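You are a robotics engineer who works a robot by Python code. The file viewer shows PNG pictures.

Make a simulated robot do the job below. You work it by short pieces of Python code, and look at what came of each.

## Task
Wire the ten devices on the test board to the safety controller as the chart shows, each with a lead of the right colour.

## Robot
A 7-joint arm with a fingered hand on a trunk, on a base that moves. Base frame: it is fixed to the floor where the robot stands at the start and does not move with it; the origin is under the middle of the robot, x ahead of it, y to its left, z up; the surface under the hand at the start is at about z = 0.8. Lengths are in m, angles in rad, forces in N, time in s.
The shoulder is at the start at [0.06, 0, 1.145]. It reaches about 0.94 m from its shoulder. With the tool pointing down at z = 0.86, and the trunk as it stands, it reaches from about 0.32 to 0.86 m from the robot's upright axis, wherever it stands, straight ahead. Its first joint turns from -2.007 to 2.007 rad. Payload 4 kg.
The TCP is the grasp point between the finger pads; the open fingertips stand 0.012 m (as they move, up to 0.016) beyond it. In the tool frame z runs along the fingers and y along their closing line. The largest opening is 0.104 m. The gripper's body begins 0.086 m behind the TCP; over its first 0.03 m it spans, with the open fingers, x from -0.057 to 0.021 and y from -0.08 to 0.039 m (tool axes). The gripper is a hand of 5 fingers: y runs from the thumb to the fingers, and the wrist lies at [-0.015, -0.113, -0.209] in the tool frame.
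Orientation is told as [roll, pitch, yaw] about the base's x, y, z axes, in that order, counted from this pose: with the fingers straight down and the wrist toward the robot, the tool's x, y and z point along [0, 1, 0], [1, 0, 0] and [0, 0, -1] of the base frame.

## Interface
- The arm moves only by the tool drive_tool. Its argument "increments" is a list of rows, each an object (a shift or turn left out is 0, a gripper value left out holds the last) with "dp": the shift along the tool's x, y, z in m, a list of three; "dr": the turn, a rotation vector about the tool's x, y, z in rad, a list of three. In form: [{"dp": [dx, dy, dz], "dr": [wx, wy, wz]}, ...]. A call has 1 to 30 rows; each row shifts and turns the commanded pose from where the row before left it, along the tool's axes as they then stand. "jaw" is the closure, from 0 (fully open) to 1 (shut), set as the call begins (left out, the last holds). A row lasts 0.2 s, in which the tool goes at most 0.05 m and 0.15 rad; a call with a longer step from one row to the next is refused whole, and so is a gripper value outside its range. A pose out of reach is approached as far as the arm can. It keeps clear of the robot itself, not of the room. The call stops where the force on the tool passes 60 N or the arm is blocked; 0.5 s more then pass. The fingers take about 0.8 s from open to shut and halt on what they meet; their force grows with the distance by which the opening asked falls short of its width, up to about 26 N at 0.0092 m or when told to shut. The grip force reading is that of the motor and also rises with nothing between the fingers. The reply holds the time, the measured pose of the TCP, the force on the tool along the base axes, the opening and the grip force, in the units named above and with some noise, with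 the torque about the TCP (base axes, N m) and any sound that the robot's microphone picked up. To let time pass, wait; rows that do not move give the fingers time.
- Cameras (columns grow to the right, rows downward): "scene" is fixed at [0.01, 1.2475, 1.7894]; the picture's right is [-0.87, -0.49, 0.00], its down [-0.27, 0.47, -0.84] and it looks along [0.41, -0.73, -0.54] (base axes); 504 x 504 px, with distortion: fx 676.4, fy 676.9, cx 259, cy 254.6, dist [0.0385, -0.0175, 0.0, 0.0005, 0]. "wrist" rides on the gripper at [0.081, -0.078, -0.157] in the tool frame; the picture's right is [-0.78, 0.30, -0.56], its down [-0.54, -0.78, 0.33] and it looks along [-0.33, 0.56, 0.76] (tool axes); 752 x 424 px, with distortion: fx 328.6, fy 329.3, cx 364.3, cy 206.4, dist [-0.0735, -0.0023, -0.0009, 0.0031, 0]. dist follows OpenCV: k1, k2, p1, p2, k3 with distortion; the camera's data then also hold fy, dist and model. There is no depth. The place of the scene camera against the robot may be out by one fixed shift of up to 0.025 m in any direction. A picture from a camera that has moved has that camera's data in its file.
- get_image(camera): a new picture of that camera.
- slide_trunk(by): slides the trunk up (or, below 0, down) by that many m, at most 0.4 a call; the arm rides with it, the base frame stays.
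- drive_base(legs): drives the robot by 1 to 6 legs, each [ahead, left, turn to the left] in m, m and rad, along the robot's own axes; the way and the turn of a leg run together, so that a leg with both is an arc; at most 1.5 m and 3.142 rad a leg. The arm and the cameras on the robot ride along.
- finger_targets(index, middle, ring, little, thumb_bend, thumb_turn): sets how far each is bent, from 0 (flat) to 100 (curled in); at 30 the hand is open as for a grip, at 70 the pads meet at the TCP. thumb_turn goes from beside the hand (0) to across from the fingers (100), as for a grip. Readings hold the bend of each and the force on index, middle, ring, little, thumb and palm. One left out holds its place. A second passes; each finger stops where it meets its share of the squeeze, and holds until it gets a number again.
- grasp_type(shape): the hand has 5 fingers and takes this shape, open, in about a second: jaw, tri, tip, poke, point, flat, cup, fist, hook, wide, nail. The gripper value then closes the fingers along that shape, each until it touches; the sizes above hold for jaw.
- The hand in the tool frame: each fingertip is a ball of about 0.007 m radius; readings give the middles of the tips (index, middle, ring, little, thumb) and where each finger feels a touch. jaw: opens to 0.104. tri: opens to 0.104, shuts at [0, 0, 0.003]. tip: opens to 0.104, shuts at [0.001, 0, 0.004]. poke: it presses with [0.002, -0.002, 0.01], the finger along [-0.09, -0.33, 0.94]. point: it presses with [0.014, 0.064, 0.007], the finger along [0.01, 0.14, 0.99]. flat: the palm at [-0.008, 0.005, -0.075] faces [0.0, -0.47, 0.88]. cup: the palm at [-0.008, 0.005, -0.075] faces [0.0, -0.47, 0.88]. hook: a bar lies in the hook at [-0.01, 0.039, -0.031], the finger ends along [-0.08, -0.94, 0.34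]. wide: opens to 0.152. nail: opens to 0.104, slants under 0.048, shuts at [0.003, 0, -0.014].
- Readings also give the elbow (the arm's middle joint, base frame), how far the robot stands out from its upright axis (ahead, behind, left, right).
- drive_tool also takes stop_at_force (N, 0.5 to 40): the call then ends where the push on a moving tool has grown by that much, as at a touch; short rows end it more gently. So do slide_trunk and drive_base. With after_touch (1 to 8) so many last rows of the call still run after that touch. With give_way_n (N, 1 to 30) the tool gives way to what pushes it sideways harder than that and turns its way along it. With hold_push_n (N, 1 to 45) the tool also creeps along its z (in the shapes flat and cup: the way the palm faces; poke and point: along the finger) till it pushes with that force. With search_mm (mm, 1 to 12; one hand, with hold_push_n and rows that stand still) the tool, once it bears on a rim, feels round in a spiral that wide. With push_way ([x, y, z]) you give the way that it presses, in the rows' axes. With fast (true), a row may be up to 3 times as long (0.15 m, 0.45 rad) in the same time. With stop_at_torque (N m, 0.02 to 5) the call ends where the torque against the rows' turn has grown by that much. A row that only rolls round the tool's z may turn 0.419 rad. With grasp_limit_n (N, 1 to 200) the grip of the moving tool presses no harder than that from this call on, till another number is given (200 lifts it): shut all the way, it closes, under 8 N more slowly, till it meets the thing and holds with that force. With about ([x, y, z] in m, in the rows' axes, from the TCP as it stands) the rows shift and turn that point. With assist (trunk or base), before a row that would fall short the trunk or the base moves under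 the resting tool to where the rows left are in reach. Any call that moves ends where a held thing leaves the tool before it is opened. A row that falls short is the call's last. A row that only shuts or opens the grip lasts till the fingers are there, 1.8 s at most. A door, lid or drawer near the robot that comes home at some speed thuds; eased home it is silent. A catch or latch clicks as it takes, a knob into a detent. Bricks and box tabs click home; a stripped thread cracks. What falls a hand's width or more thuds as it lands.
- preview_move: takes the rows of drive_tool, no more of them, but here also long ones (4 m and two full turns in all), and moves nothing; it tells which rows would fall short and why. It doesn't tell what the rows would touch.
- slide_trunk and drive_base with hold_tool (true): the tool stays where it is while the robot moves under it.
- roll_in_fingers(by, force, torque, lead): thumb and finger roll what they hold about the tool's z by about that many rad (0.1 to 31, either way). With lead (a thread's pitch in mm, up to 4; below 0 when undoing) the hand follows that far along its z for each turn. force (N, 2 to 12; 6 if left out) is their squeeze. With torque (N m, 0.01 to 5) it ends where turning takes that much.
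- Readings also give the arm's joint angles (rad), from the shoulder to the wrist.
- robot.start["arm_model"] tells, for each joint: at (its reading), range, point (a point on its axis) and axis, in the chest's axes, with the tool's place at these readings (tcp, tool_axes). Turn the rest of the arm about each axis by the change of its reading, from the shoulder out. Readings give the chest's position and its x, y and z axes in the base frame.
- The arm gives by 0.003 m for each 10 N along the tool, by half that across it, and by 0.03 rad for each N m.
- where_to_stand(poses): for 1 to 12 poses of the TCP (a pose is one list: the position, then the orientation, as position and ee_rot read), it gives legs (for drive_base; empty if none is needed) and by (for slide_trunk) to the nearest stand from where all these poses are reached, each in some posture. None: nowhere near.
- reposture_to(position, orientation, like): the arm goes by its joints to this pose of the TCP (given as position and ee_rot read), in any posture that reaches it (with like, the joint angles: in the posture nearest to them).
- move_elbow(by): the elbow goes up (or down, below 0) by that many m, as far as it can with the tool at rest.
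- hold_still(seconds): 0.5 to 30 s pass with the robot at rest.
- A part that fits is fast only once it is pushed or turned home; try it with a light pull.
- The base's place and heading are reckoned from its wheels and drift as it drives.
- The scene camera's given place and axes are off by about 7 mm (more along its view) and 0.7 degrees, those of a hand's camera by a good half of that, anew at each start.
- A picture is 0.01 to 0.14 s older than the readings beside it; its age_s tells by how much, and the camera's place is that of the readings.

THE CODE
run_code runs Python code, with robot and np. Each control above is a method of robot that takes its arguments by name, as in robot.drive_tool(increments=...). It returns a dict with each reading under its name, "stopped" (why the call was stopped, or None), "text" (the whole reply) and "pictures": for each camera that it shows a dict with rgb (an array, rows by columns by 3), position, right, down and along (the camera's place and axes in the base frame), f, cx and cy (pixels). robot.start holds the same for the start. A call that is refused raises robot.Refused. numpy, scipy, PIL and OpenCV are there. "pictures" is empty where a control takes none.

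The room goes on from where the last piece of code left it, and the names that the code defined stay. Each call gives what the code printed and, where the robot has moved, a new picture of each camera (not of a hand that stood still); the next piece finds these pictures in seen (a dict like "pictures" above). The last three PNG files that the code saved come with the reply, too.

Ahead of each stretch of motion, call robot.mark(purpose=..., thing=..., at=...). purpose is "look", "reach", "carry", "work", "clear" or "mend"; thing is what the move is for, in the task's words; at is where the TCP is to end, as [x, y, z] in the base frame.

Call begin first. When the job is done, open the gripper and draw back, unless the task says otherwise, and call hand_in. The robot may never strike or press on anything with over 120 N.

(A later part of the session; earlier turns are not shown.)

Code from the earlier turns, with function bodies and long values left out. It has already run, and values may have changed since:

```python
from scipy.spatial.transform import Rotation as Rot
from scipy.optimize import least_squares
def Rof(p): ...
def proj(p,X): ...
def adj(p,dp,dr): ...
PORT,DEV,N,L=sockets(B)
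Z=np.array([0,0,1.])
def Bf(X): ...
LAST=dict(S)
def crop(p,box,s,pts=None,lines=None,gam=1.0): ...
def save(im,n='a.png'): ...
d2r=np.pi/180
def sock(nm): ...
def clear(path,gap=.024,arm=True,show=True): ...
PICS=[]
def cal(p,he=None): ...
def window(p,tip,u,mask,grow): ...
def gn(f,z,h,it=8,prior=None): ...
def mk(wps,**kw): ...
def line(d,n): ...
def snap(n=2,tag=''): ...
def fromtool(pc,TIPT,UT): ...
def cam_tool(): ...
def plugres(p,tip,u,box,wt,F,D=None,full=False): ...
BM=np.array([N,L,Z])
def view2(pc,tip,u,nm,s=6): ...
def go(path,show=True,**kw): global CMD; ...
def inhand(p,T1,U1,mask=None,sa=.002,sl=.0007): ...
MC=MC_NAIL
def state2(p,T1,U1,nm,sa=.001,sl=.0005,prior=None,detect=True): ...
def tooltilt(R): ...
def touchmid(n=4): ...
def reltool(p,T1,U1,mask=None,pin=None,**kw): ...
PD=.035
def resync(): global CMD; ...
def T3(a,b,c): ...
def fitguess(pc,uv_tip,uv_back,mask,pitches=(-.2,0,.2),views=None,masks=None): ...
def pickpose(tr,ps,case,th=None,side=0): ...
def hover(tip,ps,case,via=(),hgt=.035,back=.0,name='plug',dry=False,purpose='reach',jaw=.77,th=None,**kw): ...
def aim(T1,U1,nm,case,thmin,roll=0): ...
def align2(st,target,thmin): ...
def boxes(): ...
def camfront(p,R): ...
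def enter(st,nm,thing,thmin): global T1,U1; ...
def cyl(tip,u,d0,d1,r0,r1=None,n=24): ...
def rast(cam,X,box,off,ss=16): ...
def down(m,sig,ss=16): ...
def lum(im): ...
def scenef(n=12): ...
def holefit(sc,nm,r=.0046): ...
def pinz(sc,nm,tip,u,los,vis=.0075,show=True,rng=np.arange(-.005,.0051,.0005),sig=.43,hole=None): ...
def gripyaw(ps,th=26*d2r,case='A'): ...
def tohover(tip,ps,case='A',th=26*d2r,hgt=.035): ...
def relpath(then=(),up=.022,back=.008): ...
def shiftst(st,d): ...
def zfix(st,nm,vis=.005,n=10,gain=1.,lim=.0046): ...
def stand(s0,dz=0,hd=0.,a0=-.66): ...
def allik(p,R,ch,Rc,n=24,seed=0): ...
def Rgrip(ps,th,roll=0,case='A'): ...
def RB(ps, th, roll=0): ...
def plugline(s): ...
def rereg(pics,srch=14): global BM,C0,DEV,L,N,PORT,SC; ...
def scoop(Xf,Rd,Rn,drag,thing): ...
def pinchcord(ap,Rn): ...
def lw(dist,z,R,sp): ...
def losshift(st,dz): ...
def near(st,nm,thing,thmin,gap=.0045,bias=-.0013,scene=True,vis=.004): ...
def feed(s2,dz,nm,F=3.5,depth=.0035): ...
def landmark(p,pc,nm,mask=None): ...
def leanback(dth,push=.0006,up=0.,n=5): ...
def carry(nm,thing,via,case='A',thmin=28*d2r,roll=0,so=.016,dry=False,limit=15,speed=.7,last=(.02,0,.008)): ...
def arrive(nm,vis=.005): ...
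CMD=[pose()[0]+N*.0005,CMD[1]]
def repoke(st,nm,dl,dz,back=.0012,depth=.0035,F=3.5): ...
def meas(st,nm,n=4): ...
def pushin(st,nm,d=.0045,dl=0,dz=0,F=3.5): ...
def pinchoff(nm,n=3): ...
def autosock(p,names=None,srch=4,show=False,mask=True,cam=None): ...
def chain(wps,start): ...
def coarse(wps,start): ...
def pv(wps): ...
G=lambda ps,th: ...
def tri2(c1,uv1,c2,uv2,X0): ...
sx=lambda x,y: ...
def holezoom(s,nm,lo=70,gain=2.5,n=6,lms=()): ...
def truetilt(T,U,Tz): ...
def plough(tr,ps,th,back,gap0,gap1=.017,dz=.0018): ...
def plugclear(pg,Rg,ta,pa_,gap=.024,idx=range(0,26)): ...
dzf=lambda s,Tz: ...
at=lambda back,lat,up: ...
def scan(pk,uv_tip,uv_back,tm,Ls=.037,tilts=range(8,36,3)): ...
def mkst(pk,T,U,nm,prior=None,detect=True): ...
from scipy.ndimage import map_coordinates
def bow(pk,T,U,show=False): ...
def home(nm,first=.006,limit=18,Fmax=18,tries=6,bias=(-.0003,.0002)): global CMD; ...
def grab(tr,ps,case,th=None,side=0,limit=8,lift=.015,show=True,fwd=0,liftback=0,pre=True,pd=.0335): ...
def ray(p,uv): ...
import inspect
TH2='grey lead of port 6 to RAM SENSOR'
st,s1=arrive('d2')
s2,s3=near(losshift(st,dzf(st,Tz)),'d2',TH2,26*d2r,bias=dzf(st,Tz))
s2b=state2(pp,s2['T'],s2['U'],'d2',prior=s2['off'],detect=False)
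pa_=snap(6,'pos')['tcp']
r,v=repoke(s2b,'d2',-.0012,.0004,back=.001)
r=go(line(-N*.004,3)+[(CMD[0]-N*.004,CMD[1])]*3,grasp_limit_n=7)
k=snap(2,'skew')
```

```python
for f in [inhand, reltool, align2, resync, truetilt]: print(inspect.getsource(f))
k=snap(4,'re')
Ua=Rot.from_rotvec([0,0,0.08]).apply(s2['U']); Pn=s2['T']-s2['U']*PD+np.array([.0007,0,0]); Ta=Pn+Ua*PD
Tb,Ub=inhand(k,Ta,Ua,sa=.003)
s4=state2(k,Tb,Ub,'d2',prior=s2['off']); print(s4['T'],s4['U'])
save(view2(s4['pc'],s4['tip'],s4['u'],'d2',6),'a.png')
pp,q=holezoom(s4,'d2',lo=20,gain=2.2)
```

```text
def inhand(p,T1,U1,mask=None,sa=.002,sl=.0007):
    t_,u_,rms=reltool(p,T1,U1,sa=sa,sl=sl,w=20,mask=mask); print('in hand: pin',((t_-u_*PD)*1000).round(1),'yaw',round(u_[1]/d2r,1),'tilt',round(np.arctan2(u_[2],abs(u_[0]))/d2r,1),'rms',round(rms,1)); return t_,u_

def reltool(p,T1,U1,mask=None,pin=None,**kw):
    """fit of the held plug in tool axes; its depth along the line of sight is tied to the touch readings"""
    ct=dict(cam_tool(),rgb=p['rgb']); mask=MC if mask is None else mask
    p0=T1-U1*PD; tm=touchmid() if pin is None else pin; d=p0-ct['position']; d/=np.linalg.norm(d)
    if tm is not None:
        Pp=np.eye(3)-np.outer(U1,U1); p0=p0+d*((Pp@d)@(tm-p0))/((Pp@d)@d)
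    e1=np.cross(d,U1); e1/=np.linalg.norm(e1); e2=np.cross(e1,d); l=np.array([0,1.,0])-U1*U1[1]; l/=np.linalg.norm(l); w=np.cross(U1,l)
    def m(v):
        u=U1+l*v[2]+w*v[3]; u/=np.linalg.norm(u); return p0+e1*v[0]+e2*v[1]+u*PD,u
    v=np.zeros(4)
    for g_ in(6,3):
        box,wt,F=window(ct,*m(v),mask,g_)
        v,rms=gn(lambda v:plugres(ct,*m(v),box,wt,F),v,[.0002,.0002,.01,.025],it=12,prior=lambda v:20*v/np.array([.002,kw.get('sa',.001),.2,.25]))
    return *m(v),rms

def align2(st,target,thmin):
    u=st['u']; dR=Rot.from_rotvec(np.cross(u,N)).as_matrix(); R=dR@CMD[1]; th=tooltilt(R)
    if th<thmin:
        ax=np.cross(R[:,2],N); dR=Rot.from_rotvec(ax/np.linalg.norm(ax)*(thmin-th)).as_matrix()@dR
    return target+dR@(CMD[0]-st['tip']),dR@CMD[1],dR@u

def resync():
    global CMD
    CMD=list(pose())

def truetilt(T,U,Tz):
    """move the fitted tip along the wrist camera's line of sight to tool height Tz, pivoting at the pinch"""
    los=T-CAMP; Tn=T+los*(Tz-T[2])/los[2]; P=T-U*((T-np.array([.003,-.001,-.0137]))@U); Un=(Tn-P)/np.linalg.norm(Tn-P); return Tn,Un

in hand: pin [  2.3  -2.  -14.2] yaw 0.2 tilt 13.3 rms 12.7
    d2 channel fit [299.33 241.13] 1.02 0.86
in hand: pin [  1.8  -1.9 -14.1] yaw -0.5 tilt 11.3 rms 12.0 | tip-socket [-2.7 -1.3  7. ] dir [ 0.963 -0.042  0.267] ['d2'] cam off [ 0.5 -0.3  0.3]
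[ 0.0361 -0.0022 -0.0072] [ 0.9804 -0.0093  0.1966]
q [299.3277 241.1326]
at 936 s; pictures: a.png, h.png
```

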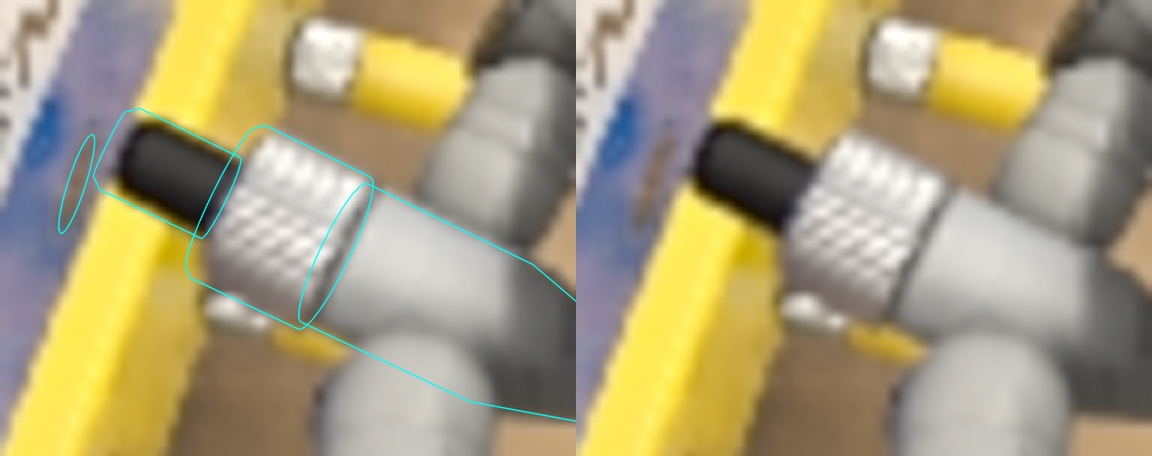

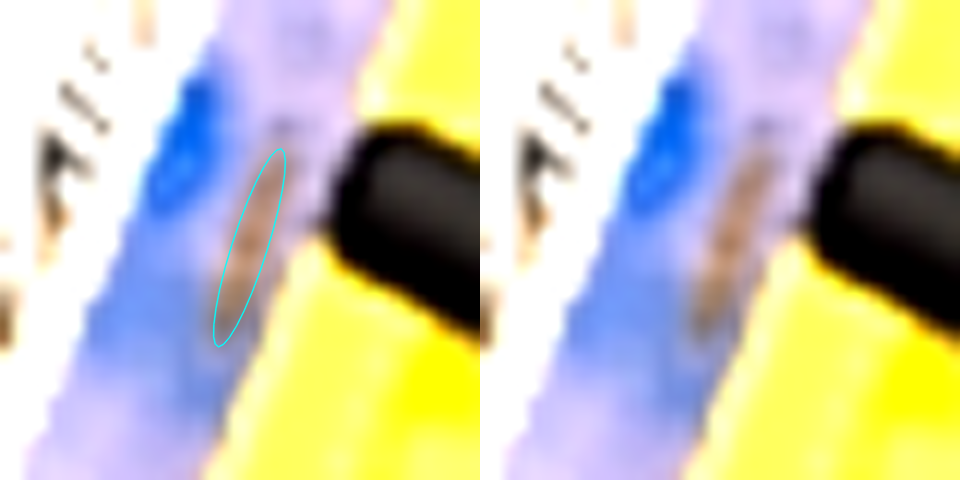

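```python
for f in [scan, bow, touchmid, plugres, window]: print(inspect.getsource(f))
k=snap(10,'re')
save(np.concatenate([crop(s2['p'],(295,220,375,290),7,gam=.8),crop(k,(295,220,375,290),7,gam=.8)],1),'g.png')
```

```text
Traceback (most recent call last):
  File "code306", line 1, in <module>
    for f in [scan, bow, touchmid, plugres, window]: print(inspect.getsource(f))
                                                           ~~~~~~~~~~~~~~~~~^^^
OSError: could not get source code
at 936 s; pictures: none, as the robot has not moved
```

```python
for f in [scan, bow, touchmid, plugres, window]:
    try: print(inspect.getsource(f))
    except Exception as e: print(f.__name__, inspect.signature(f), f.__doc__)
k=snap(10,'re')
save(np.concatenate([crop(s2['p'],(295,220,375,290),7,gam=.8),crop(k,(295,220,375,290),7,gam=.8)],1),'g.png')
```

```text
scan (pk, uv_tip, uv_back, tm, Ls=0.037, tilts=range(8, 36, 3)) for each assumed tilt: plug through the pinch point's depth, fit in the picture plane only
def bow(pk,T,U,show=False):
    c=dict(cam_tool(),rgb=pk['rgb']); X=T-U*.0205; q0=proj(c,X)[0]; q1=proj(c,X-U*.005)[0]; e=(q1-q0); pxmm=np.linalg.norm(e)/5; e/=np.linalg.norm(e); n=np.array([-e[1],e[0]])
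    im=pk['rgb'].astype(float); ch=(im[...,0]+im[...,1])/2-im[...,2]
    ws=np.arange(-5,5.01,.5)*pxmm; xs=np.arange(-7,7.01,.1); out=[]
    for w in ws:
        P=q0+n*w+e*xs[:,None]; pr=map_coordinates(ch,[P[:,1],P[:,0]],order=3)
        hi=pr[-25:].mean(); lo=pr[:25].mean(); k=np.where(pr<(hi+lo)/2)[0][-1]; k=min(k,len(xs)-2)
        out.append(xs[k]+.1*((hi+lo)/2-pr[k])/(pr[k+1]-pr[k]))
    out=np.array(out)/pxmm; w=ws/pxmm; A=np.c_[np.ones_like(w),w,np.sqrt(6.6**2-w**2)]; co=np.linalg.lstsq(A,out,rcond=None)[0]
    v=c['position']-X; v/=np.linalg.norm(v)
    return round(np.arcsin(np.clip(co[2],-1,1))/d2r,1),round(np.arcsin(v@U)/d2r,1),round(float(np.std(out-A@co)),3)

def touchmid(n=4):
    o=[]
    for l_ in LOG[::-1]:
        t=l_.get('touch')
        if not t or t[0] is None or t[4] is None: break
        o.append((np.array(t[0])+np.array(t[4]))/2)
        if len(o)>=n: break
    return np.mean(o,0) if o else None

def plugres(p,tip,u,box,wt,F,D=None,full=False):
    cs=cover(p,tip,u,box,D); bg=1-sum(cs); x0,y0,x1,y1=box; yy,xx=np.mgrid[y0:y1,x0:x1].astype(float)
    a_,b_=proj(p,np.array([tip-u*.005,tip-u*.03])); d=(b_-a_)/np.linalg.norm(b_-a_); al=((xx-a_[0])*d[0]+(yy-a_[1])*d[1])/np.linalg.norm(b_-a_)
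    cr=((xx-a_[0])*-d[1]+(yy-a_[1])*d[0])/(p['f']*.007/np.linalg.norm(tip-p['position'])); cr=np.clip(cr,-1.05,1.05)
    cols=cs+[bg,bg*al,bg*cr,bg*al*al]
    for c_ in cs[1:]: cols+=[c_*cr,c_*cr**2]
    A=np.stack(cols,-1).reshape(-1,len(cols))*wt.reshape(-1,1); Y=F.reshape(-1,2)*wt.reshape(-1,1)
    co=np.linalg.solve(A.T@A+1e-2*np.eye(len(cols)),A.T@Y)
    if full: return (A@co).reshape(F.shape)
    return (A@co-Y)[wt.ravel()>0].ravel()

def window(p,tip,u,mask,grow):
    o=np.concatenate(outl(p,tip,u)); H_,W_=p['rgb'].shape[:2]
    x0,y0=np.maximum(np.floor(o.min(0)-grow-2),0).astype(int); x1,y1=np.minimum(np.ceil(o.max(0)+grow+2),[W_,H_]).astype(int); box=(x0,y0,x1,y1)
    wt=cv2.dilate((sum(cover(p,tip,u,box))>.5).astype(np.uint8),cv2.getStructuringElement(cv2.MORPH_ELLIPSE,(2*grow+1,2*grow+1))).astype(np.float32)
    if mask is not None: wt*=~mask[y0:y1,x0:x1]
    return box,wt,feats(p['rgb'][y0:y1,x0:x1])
at 936 s; pictures: g.png
```

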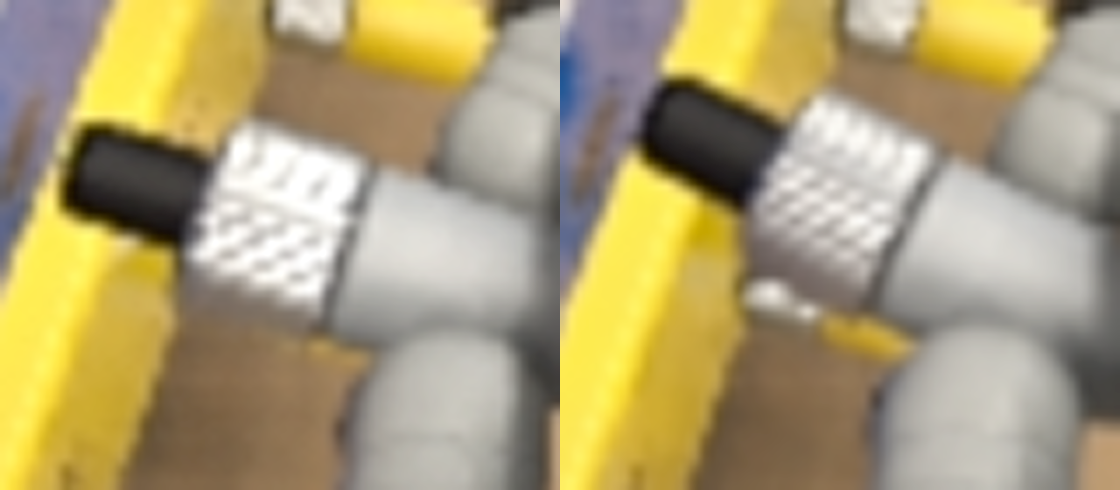

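```python
def darkbow(pk,q0,q1,wmax=5.0):
    """q0: pixel on the axis at the dark line; q1: a pixel on the axis towards the tail"""
    q0=np.array(q0,float); e=np.array(q1,float)-q0; e/=np.linalg.norm(e); n=np.array([-e[1],e[0]]); pxmm=1.98
    ch=pk['rgb'].astype(float).mean(2); ws=np.arange(-wmax,wmax+.01,.25)*pxmm; xs=np.arange(-3.5,3.51,.05); out=[]
    for w in ws:
        P=q0+n*w+e*xs[:,None]; pr=map_coordinates(ch,[P[:,1],P[:,0]],order=3); out.append(xs[pr.argmin()])
    out=np.array(out)/pxmm; w=ws/pxmm; A=np.c_[np.ones_like(w),w,np.sqrt(6.8**2-w**2)]; co=np.linalg.lstsq(A,out,rcond=None)[0]
    return round(np.arcsin(co[2])/d2r,1),co.round(3),round(float(np.std(out-A@co)),3)
ct_=cam_tool()
kprev=[p_ for p_ in PICS if p_.get('name')=='hole'] if isinstance(PICS,list) else None
print(type(PICS), len(PICS))
for pk,T_,U_ in[(s2['p'],s2b['T'],s2b['U']),(s2b['p'],s2b['T'],s2b['U']),(st['p'],s2b['T'],s2b['U'])]:
    X=T_-U_*.0205; q0=proj(ct_,X)[0]; q1=proj(ct_,X-U_*.005)[0]; v=ct_['position']-X; v/=np.linalg.norm(v)
    print(q0,np.linalg.norm(q1-q0)/5,darkbow(pk,q0,q1),'model',np.arcsin(v@U_)/d2r)
# candidates for the present picture
def fitfix(pk,tilt,yaw0,P0):
    c=dict(cam_tool(),rgb=pk['rgb']); d=P0-c['position']; d/=np.linalg.norm(d)
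    def m(v):
        y=yaw0+v[2]; u=np.array([np.cos(tilt)*np.cos(y),np.sin(y),np.sin(tilt)*np.cos(y)]); e1=np.cross(d,u); e1/=np.linalg.norm(e1); e2=np.cross(e1,d)
        return P0+e1*v[0]+e2*v[1]+u*PD,u
    v=np.zeros(3)
    for g_ in(6,4,3):
        box,wt,F=window(c,*m(v),MC,g_); v,rms=gn(lambda v:plugres(c,*m(v),box,wt,F),v,[.0002,.0002,.01],it=12)
    return *m(v),rms
for tl in (12,17,22,26,30,34):
    T_,U_,rms=fitfix(k,tl*d2r,(9+(tl-26)*.45)*d2r,np.array([.0008,-.0018,-.0152]))
    X=T_-U_*.0205; q0=proj(ct_,X)[0]; q1=proj(ct_,X-U_*.005)[0]; v=ct_['position']-X; v/=np.linalg.norm(v)
    print(tl,(T_*1000).round(1),'yaw',round(U_[1]/d2r,1),'pin',((T_-U_*PD)*1000).round(1),'rms',round(rms,2),darkbow(k,q0,q1),'model',round(np.arcsin(v@U_)/d2r,1))
```

```text
<class 'list'> 302
[341.0159 254.4748] 1.8543340423147843 (np.float64(-0.9), array([ 1.61 ,  0.014, -0.016]), 0.082) model -1.7250302715898158
[341.0159 254.4748] 1.8543340423147843 (np.float64(-1.2), array([ 1.639,  0.015, -0.021]), 0.078) model -1.7250302715898158
[341.0159 254.4748] 1.8543340423147843 (np.float64(-0.5), array([ 1.563,  0.015, -0.008]), 0.083) model -1.7250302715898158
12 [35.4 -2.2 -7.6] yaw -0.4 pin [  1.2  -2.  -14.9] rms 13.52 (np.float64(-6.8), array([ 1.882, -0.002, -0.118]), 0.072) model 9.9
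17 [34.7 -0.8 -4.6] yaw 2.1 pin [  1.3  -2.1 -14.8] rms 13.34 (np.float64(-6.7), array([ 2.119,  0.001, -0.117]), 0.072) model 4.3
22 [33.4  0.5 -1.9] yaw 4.2 pin [  1.   -2.  -14.9] rms 13.01 (np.float64(-6.9), array([ 1.939, -0.003, -0.12 ]), 0.072) model -1.1
26 [32.4  1.6  0.3] yaw 5.9 pin [  1.1  -2.  -14.9] rms 12.77 (np.float64(-6.9), array([ 1.947, -0.005, -0.12 ]), 0.072) model -5.4
30 [31.1  2.7  2.4] yaw 7.7 pin [  1.1  -2.  -15. ] rms 12.66 (np.float64(-6.9), array([ 1.797, -0.008, -0.12 ]), 0.071) model -9.7
34 [29.7  3.7  4.4] yaw 9.4 pin [  1.1  -2.  -15. ] rms 12.29 (np.float64(-6.9), array([ 1.576, -0.006, -0.12 ]), 0.073) model -13.9
at 936 s; pictures: none, as the robot has not moved
```

```python
def state3(pk,nm,prior,T_,U_,tilt=27*d2r,dobs=None):
    """pitch held fixed; yaw and place from the picture; the bow of the nut's edge is printed as a check"""
    Tn,Un,rms=fitfix(pk,tilt,np.arcsin(U_[1]),T_-U_*PD)
    X=Tn-Un*.0205; q0=proj(ct_,X)[0]; q1=proj(ct_,X-Un*.005)[0]; v=ct_['position']-X; v/=np.linalg.norm(v); b=darkbow(pk,q0,q1)
    c0=adj(cal(pk),*prior); autosock(pk,cam=c0); ks=list(pk['obs']); pc=c0
    if ks:
        X=np.array([sock(k_) for k_ in ks]); uv=np.array([pk['obs'][k_]+(dobs if (dobs is not None and k_==nm) else 0) for k_ in ks])
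        o=least_squares(lambda d:np.r_[d[:3]/.0006,d[3:]/.002,(proj(adj(c0,d[:3],d[3:]),X)-uv).ravel()/.15],np.zeros(6),x_scale=.001,loss='soft_l1',f_scale=2); pc=adj(c0,o.x[:3],o.x[3:])
    c00=cal(pk); off=(pc['position']-c00['position'],Rot.from_matrix(Rof(pc)@Rof(c00).T).as_rotvec()); tip,u=fromtool(pc,Tn,Un)
    print('T',(Tn*1000).round(1),'yaw',round(Un[1]/d2r,1),'bow',b[0],b[1][0],'model',round(np.arcsin(v@Un)/d2r,1),'| tip-socket',((Bf(tip)-Bf(sock(nm)))*1000).round(1),'dir',(BM@u).round(3),ks,'cam off',(BM@off[0]*1000).round(1))
    save(view2(pc,tip,u,nm,6),'a.png')
    return dict(pc=pc,T=Tn,U=Un,tip=tip,u=u,off=off,rms=rms,p=pk)
T_,U_,_=fitfix(k,27*d2r,6*d2r,np.array([.001,-.002,-.015]))
s5=state3(k,'d2',s2['off'],T_,U_,dobs=np.array([.2,-.4]))
CMD=[k['tcp'].copy(),CMD[1]]
p_,R_,u_=align2(s5,sock('d2')-N*.0038,26*d2r); print(BM@(p_-CMD[0])*1000,tooltilt(R_)/d2r,BM@u_)
clear([(p_,R_),(p_+N*.0146,R_)],.012)
```

```text
d2 channel fit [299.34 241.15] 1.02 0.86
T [32.2  1.9  0.9] yaw 6.3 bow -6.8 1.949 model -6.5 | tip-socket [-2.7 -5.2 -2.2] dir [ 0.987 -0.163 -0.003] ['d2'] cam off [ 0.5 -0.2  0.2]
[-1.2329  0.3464  2.0679] 26.892736370315934 [ 1.     -0.0007 -0.    ]
rows 1 near(d,row,sphere/52): {'dev': (0.016, 1, 7)} ik 0.0 q [-0.18  0.86  0.13  1.4   2.08 -1.07 -0.37]
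at 936 s; pictures: a.png
```

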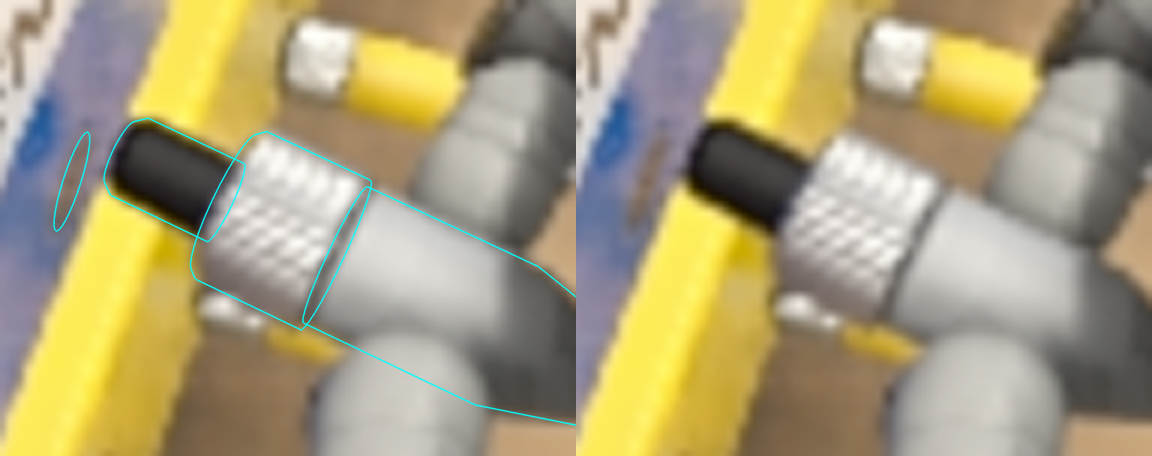

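```python
robot.mark(purpose='work',thing=TH2,at=[float(v) for v in p_+N*.0146])
path=mk([(p_,R_,.25)]); r=go(path+[path[-1]],grasp_limit_n=10)
k=snap(6,'near'); s6=state3(k,'d2',s5['off'],s5['T'],s5['U'],dobs=np.array([.2,-.4]))
print(BM@(k['tcp']-CMD[0])*1000)
pp,q=holezoom(s6,'d2',lo=20,gain=2.2)
```

```text
t 937.6 B [-33.5 211.7 974.1] F [-0.6 -0.2 -0.5] gap 0.0076 ff [10.5, 0.0, 0.1, 0.1, 10.5]  touch [(0, [3.4, 6.2, -13.0]), (4, [3.7, -9.3, -14.8])] 
    d2 channel fit [300.99 235.17] 0.93 0.94
T [32.1 -0.6  0.5] yaw 1.1 bow -2.7 1.664 model -4.2 | tip-socket [-3.9  1.4  0.2] dir [ 0.996  0.085 -0.002] ['d1', 'd2'] cam off [ 0.8 -1.2 -0. ]
[0.1386 0.399  0.1401]
q [301.2052 234.8009]
at 938 s; pictures: scene, wrist, a.png, h.png
```

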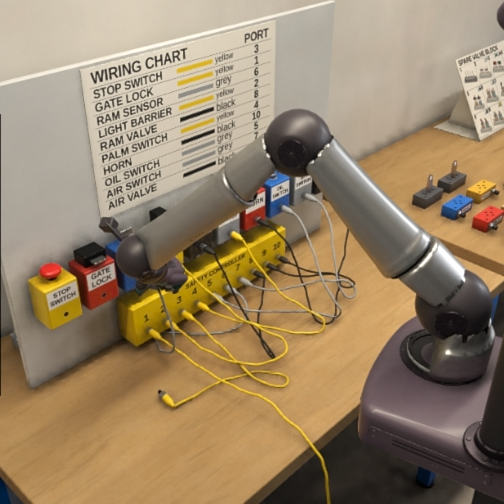

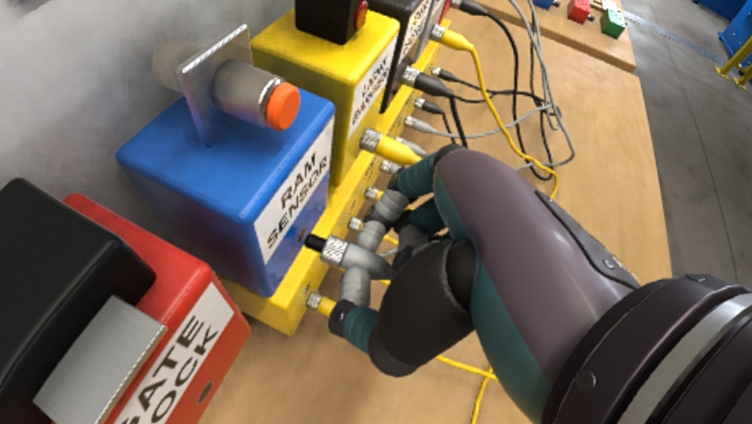

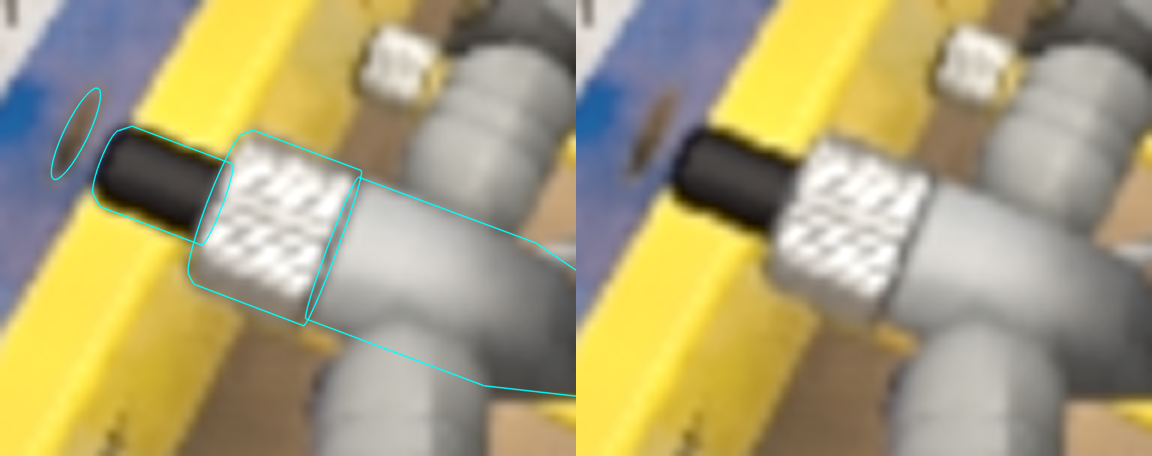

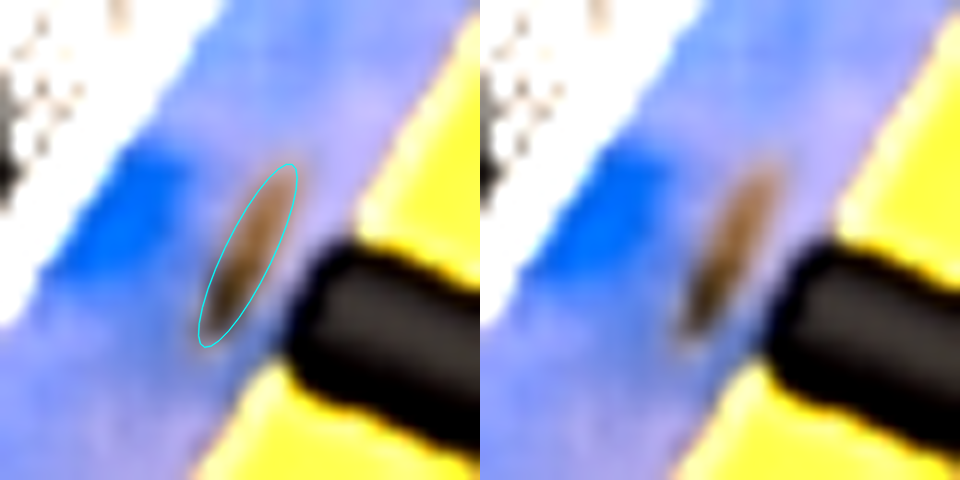

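```python
sx=dict(s6); sx['u']=(s6['u']*.7+N*.3); sx['u']/=np.linalg.norm(sx['u'])
p_,R_,u_=align2(sx,sock('d2')-N*.0016+Z*.0001,26*d2r); p_=p_+(CMD[0]-k['tcp'])*0
path=mk([(p_,R_,.2)]); r=go(path+[path[-1]])
k=snap(6,'near'); s7=state3(k,'d2',s6['off'],s6['T'],s6['U'],tilt=26.5*d2r,dobs=np.array([.1,-.2]))
print(BM@(k['tcp']-CMD[0])*1000)
pp,q=holezoom(s7,'d2',lo=20,gain=2.2)
```

```text
t 939.0 B [-31.4 213.9 972.3] F [-0.5 -0.6 -0.7] gap 0.0078 ff [11.1, 0.0, 0.1, 0.1, 11.1]  touch [(0, [3.8, 5.7, -12.8]), (4, [3.3, -8.3, -14.8])] 
    d2 channel fit [302.78 237.78] 0.99 0.72
T [31.9 -0.2  0.1] yaw 2.1 bow -2.3 1.711 model -4.1 | tip-socket [-1.9 -1.1  0.9] dir [1.    0.013 0.006] [] cam off [ 0.8 -1.2 -0. ]
[-0.0342 -0.5221  0.749 ]
q [302.8989 240.0178]
at 939 s; pictures: scene, wrist, a.png, h.png
```

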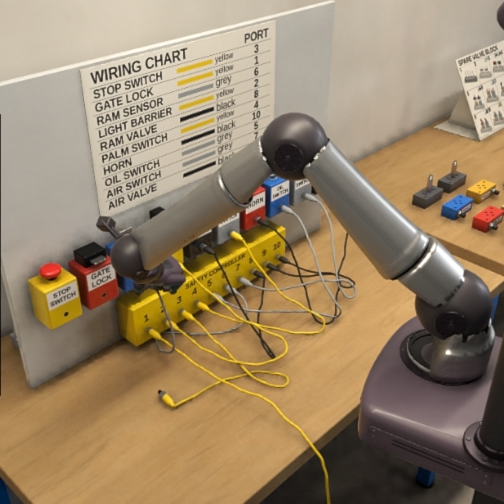

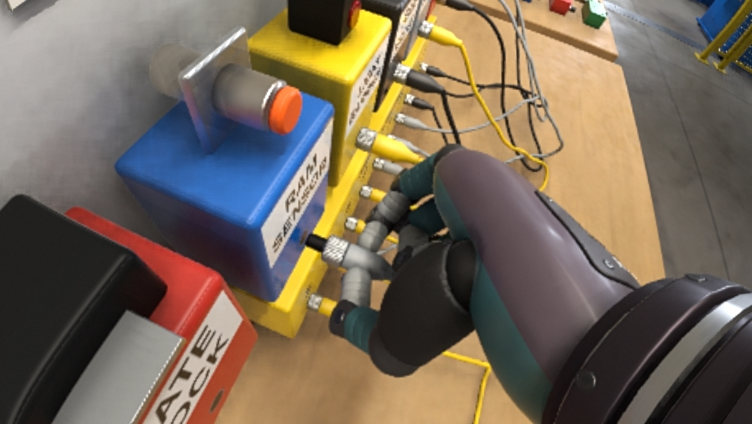

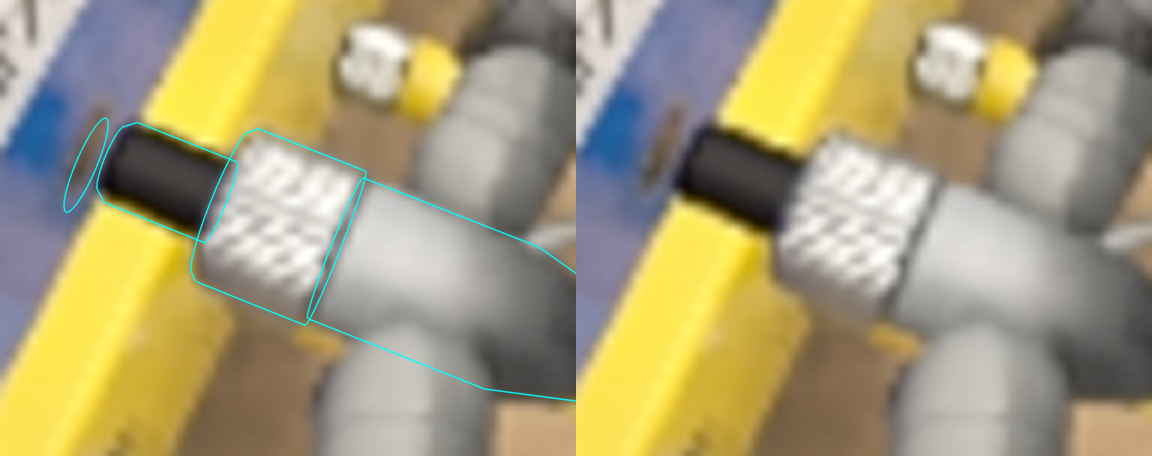

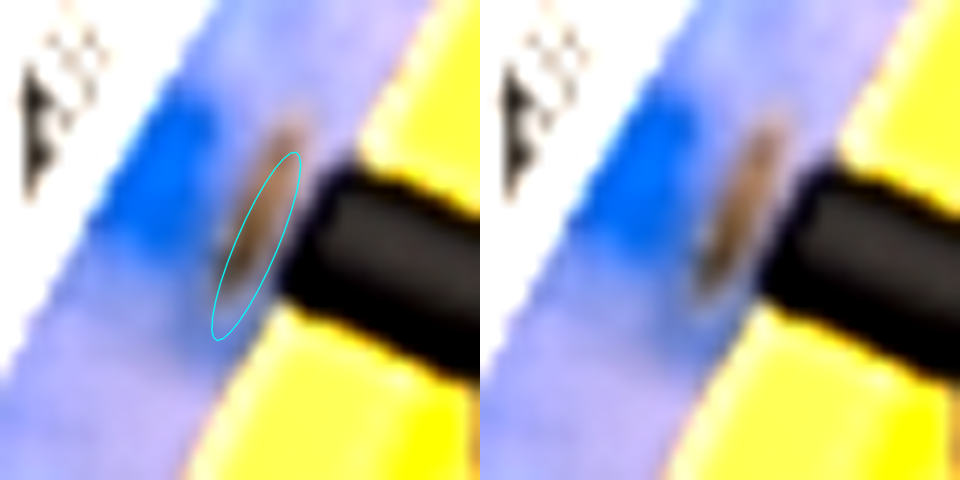

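```python
def withobs(s,pk,nm,uv):
    c0=adj(cal(pk),*s['off']); X=sock(nm)[None]
    o=least_squares(lambda d:np.r_[d[:3]/.0006,d[3:]/.002,(proj(adj(c0,d[:3],d[3:]),X)-uv).ravel()/.1],np.zeros(6),x_scale=.001); pc=adj(c0,o.x[:3],o.x[3:])
    c00=cal(pk); off=(pc['position']-c00['position'],Rot.from_matrix(Rof(pc)@Rof(c00).T).as_rotvec()); tip,u=fromtool(pc,s['T'],s['U'])
    print('tip-socket',((Bf(tip)-Bf(sock(nm)))*1000).round(1),'cam off',(BM@off[0]*1000).round(1),(off[1]/d2r).round(2)); return dict(s,pc=pc,tip=tip,u=u,off=off,p=pk)
s7b=withobs(s7,pp,'d2',np.array([302.85,237.6]))
s7c=withobs(dict(s7,off=s5['off']),pp,'d2',np.array([302.85,237.6]))
print(BM@(pp['tcp']-CMD[0])*1000, (s6['off'][1]/d2r).round(2),(s5['off'][1]/d2r).round(2))
```

```text
tip-socket [-2.5 -0.1  0.3] cam off [ 0.4 -0.5 -0.5] [ 0.05 -0.   -0.06]
tip-socket [-2.6  0.2  0.9] cam off [ 0.2 -0.1  0.1] [ 0.02  0.01 -0.  ]
[-0.0342 -0.5221  0.749 ] [-0.06 -0.02 -0.06] [ 0.   -0.02  0.01]
at 939 s; pictures: none, as the robot has not moved
```

```python
r,v=pushin(s7c,'d2',d=.006,dl=0,dz=-.0003,F=3.0)
```

```text
t 940.7 B [-28.5 212.2 972.8] F [-0.9 -0.6  0.4] gap 0.0085 ff [11.4, 0.1, 0.0, 0.0, 11.2]  touch [(0, [2.5, 6.1, -14.0]), (4, [1.1, -7.9, -15.8])] STOP stopped in row 6: the force on the tool changed by as much as was aske
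   off by [-3.5 -0.7  1.3] mm 0.005 rad q [-0.218, 0.86, 0.098, 1.396, 2.143, -1.105, -0.347]
rigid [0.6 1.3 1.8]
depth -1.2  side 3.3  yaw 4.8 pitch -2.1 rms 11.0
at 941 s; pictures: scene, wrist, a.png
```

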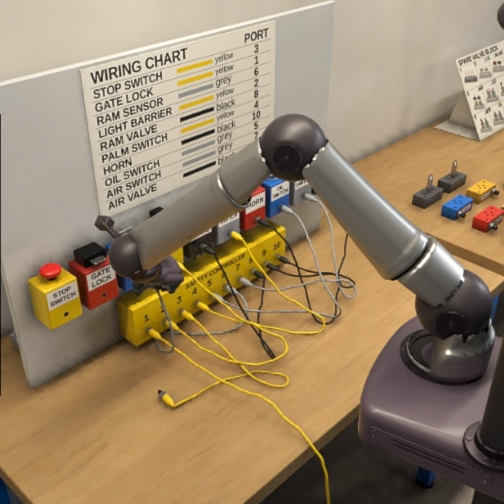

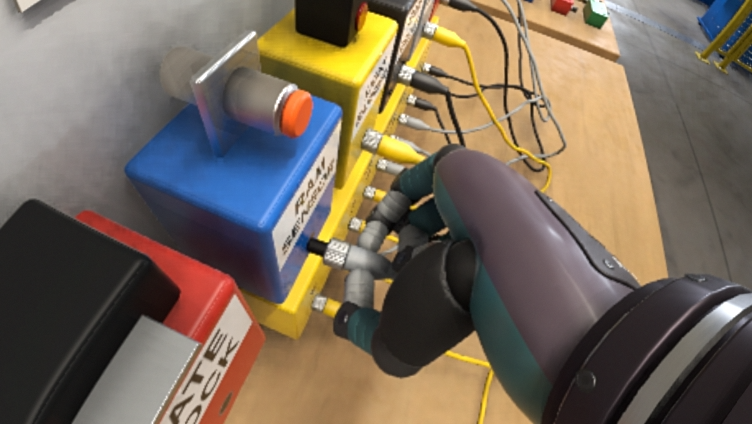

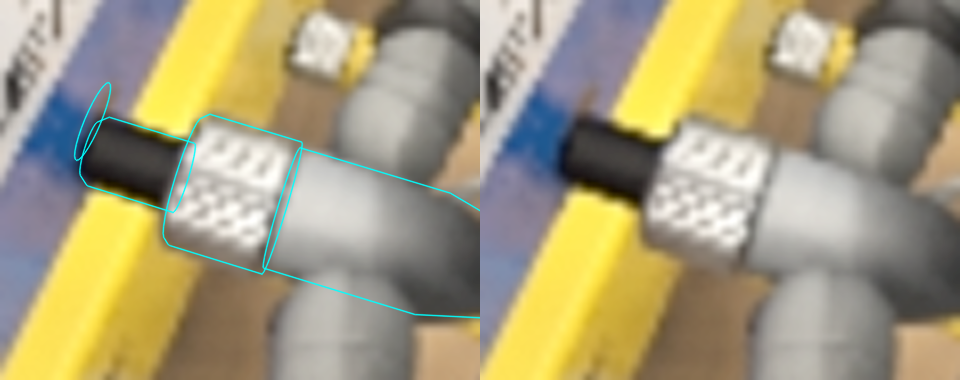

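```python
kk=snap(8,'rim')
for nm_,pk in [('arr',st['p']),('s6',s6['p']),('s7',s7['p']),('now',kk)]:
    c0=cal(pk); print(nm_,'tcp',(Bf(pk['tcp'])*1000).round(1),'cam',(Bf(c0['position'])*1000).round(1),{k_:(np.round(v_,2),np.round(v_-proj(c0,sock(k_))[0],2)) for k_,v_ in pk.get('obs',{}).items()},proj(c0,sock('d1'))[0].round(1))
    for l_ in ('d3','d4','p1','p2'):
        try: print('    ',l_,landmark(pk,c0,l_))
        except Exception as e: print(l_,e)
```

```text
arr tcp [-44.3 211.2 973.5] cam [ -43.9  286.6 1150.5] {'d2': (array([277.14, 240.08]), array([0.71, 1.31]))} [203.1 410.6]
     d3 (array([-0.0014, -0.    , -0.0273]), np.float64(12.283346238096197))
     d4 (array([-0.0012, -0.0003, -0.0752]), np.float64(8.746050454538173))
     p1 (array([-0.0007, -0.    ,  0.0369]), np.float64(6.6525875683675455))
     p2 (array([-0.001 , -0.0009, -0.0084]), np.float64(8.12260225040116))
s6 tcp [-33.1 213.  972.1] cam [ -44.1  287.9 1149. ] {'d1': (array([204.76, 391.97]), array([-0.1,  4.4])), 'd2': (array([300.99, 235.17]), array([-0.13,  3.14]))} [204.9 387.6]
     d3 (array([-0.0005,  0.0016,  0.0082]), np.float64(14.063712572657012))
     d4 (array([-0.0013,  0.0015, -0.0456]), np.float64(9.381925869572413))
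     p1 (array([-0.0012,  0.0008,  0.0331]), np.float64(9.477880091400403))
     p2 (array([0.0002, 0.0034, 0.1312]), np.float64(6.065610606796691))
s7 tcp [-31.  212.4 972.6] cam [ -37.8  288.2 1149.3] {} [215.7 400.2]
     d3 (array([-0.0008, -0.0001, -0.0052]), np.float64(12.254960594538266))
     d4 (array([-0.0009, -0.0007, -0.0603]), np.float64(9.353751970744204))
     p1 (array([-0.0005, -0.0006,  0.0438]), np.float64(7.920150201411761))
     p2 (array([-0.0014, -0.0006, -0.0105]), np.float64(5.525113805544339))
now tcp [-27.8 213.6 973.3] cam [ -35.2  289.  1150.2] {} [224.1 400.7]
     d3 (array([-0.0011,  0.    ,  0.0183]), np.float64(12.567553096206156))
     d4 (array([-0.0017, -0.0009, -0.0696]), np.float64(9.460397758089641))
     p1 (array([-0.0012, -0.0001,  0.0471]), np.float64(6.3654469011772115))
     p2 (array([-0.0005, -0.0018, -0.1643]), np.float64(5.448368739531711))
at 941 s; pictures: none, as the robot has not moved
```

```python
print(Bf(sock('d2')))
s8=state3(kk,'d2',s5['off'],s7['T']+np.array([-.0015,-.003,0]),Rot.from_rotvec([0,0,-.08]).apply(s7['U']),tilt=26.5*d2r)
print('CMD - tcp',BM@(CMD[0]-kk['tcp'])*1000, LAST['text'][-200:])
```

```text
[0.0003 0.2138 0.986 ]
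    d2 channel fit [309.2  243.42] 0.94 0.52
T [30.3 -2.9 -0.3] yaw -2.7 bow -3.8 1.529 model -1.6 | tip-socket [-0.5  3.6  1.6] dir [0.995 0.099 0.01 ] ['d1'] cam off [ 0.8 -0.4  0.2]
CMD - tcp [-0.6667 -1.3368 -0.5361] 0017], [0.0052, 1.0, -0.001], [0.0017, 0.001, 1.0]]
stopped in row 6: the force on the tool changed by as much as was asked; the commanded pose now lies on the row's line, as far along as the tool got
at 941 s; pictures: a.png
```

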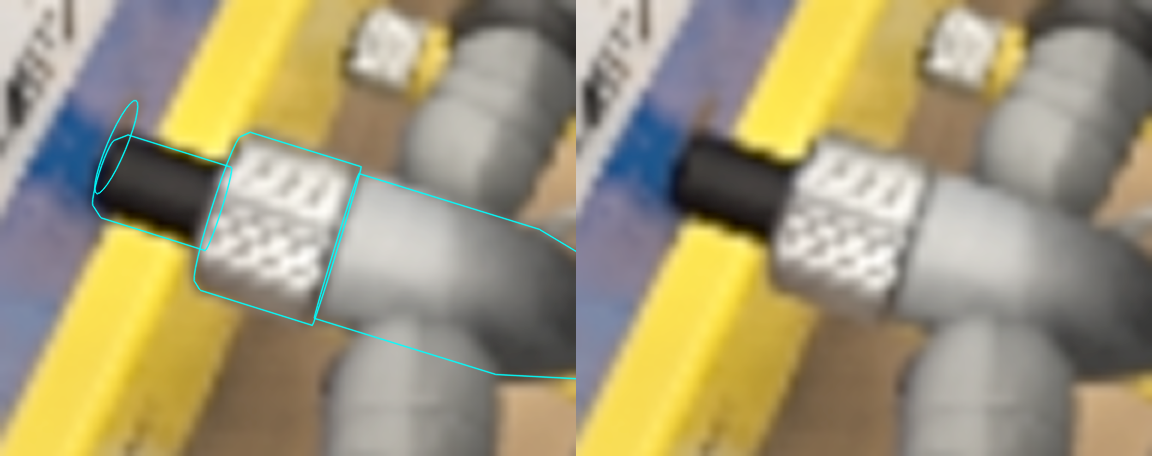

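```python
CMD=[kk['tcp'].copy(),CMD[1]]
d=-N*.003-Z*.0007-L*.0003
path=line(d,2); r=go(path+[path[-1]])
k=snap(8,'near'); s9=state3(k,'d2',s5['off'],s8['T']+np.array([.001,.001,0]),s8['U'],tilt=27*d2r)
print('tcp',(Bf(k['tcp'])*1000).round(1),BM@(k['tcp']-CMD[0])*1000)
pp,q=holezoom(s9,'d2',lo=20,gain=2.2)
```

```text
t 941.6 B [-31.4 213.8 972.1] F [-0.6 -0.2 -0.6] gap 0.0084 ff [11.3, 0.0, 0.1, 0.0, 11.2]  touch [(0, [3.4, 5.8, -14.6]), (4, [1.3, -8.3, -14.6])] 
    d2 channel fit [304.13 237.07] 1.01 0.83
T [30.5 -3.   0.1] yaw -3.0 bow -3.8 1.681 model -2.0 | tip-socket [-3.3  3.1 -0.5] dir [ 0.995  0.105 -0.   ] ['d1', 'd2'] cam off [ 0.1 -0.8 -0.4]
tcp [-30.1 213.4 972.1] [ 0.6995  0.1858 -0.5409]
q [304.1248 237.0945]
at 942 s; pictures: scene, wrist, a.png, h.png
```

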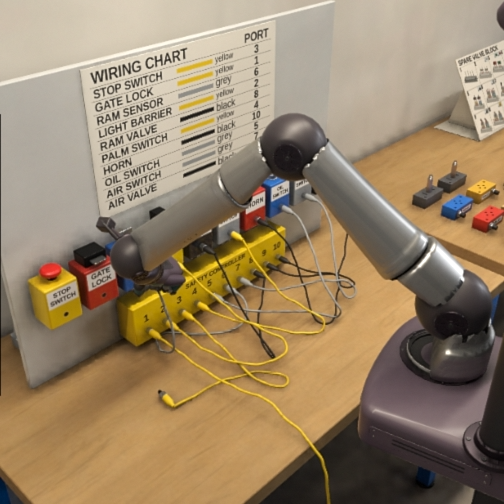

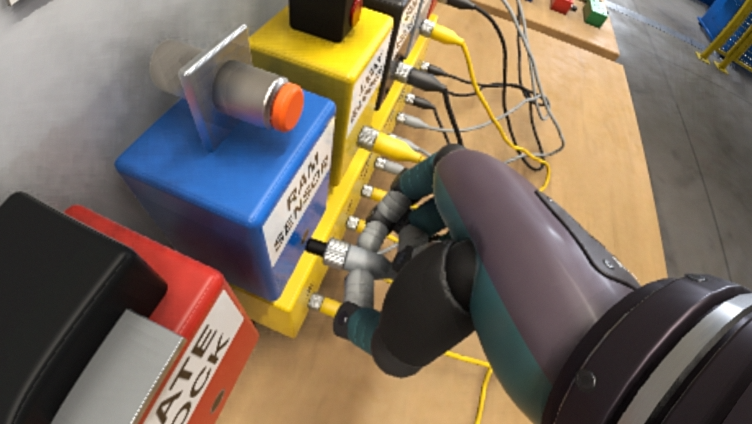

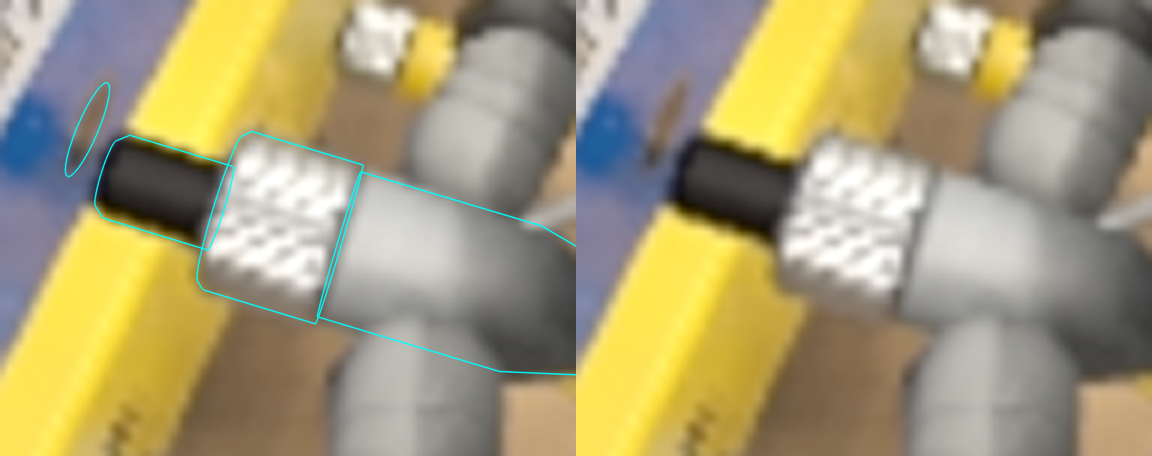

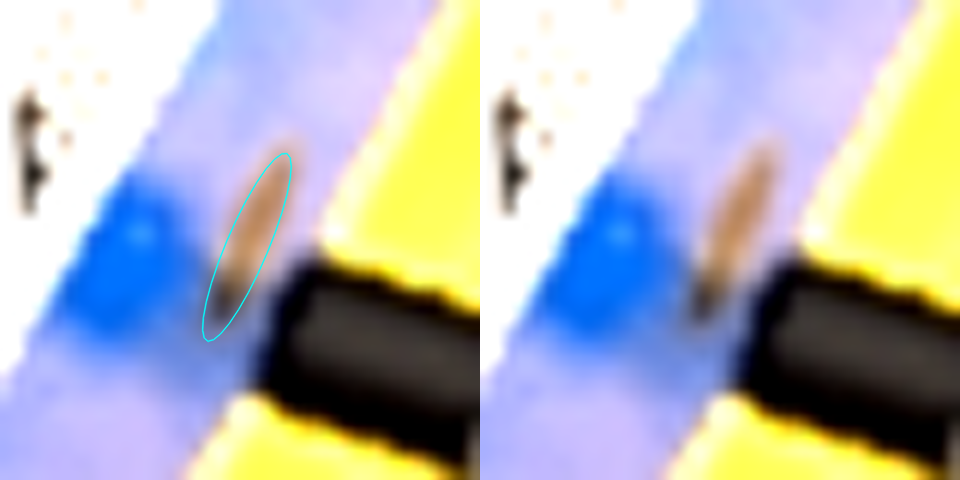

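```python
sx=dict(s9); sx['u']=(s9['u']*.8+N*.2); sx['u']/=np.linalg.norm(sx['u']); sx['tip']=s9['tip']+L*.0003
p_,R_,u_=align2(sx,sock('d2')-N*.0015,26*d2r); print(BM@(p_-CMD[0])*1000)
path=mk([(p_,R_,.2)]); r=go(path+[path[-1]])
k=snap(8,'near'); s10=state3(k,'d2',s5['off'],s9['T'],s9['U'],tilt=27*d2r)
print('tcp',(Bf(k['tcp'])*1000).round(1),BM@(k['tcp']-CMD[0])*1000)
pp,q=holezoom(s10,'d2',lo=20,gain=2.2)
```

```text
[ 1.6218 -1.048   0.4802]
t 943.2 B [-30.  213.9 972.4] F [-0.1 -0.4  0.2] gap 0.0084 ff [11.2, 0.0, 0.0, 0.0, 11.2]  touch [(0, [2.5, 6.5, -13.5]), (4, [2.3, -8.7, -15.4])] 
    d2 channel fit [307.2  244.34] 0.94 0.41
T [30.8 -2.8  0.3] yaw -2.5 bow -2.1 1.786 model -2.3 | tip-socket [-1.2  1.3  0.4] dir [ 1.     0.016 -0.002] [] cam off [ 0.5 -0.2  0.2]
tcp [-29.2 213.2 972.6] [-0.0345  0.9585 -0.5321]
q [305.5643 241.6673]
at 943 s; pictures: scene, wrist, a.png, h.png
```

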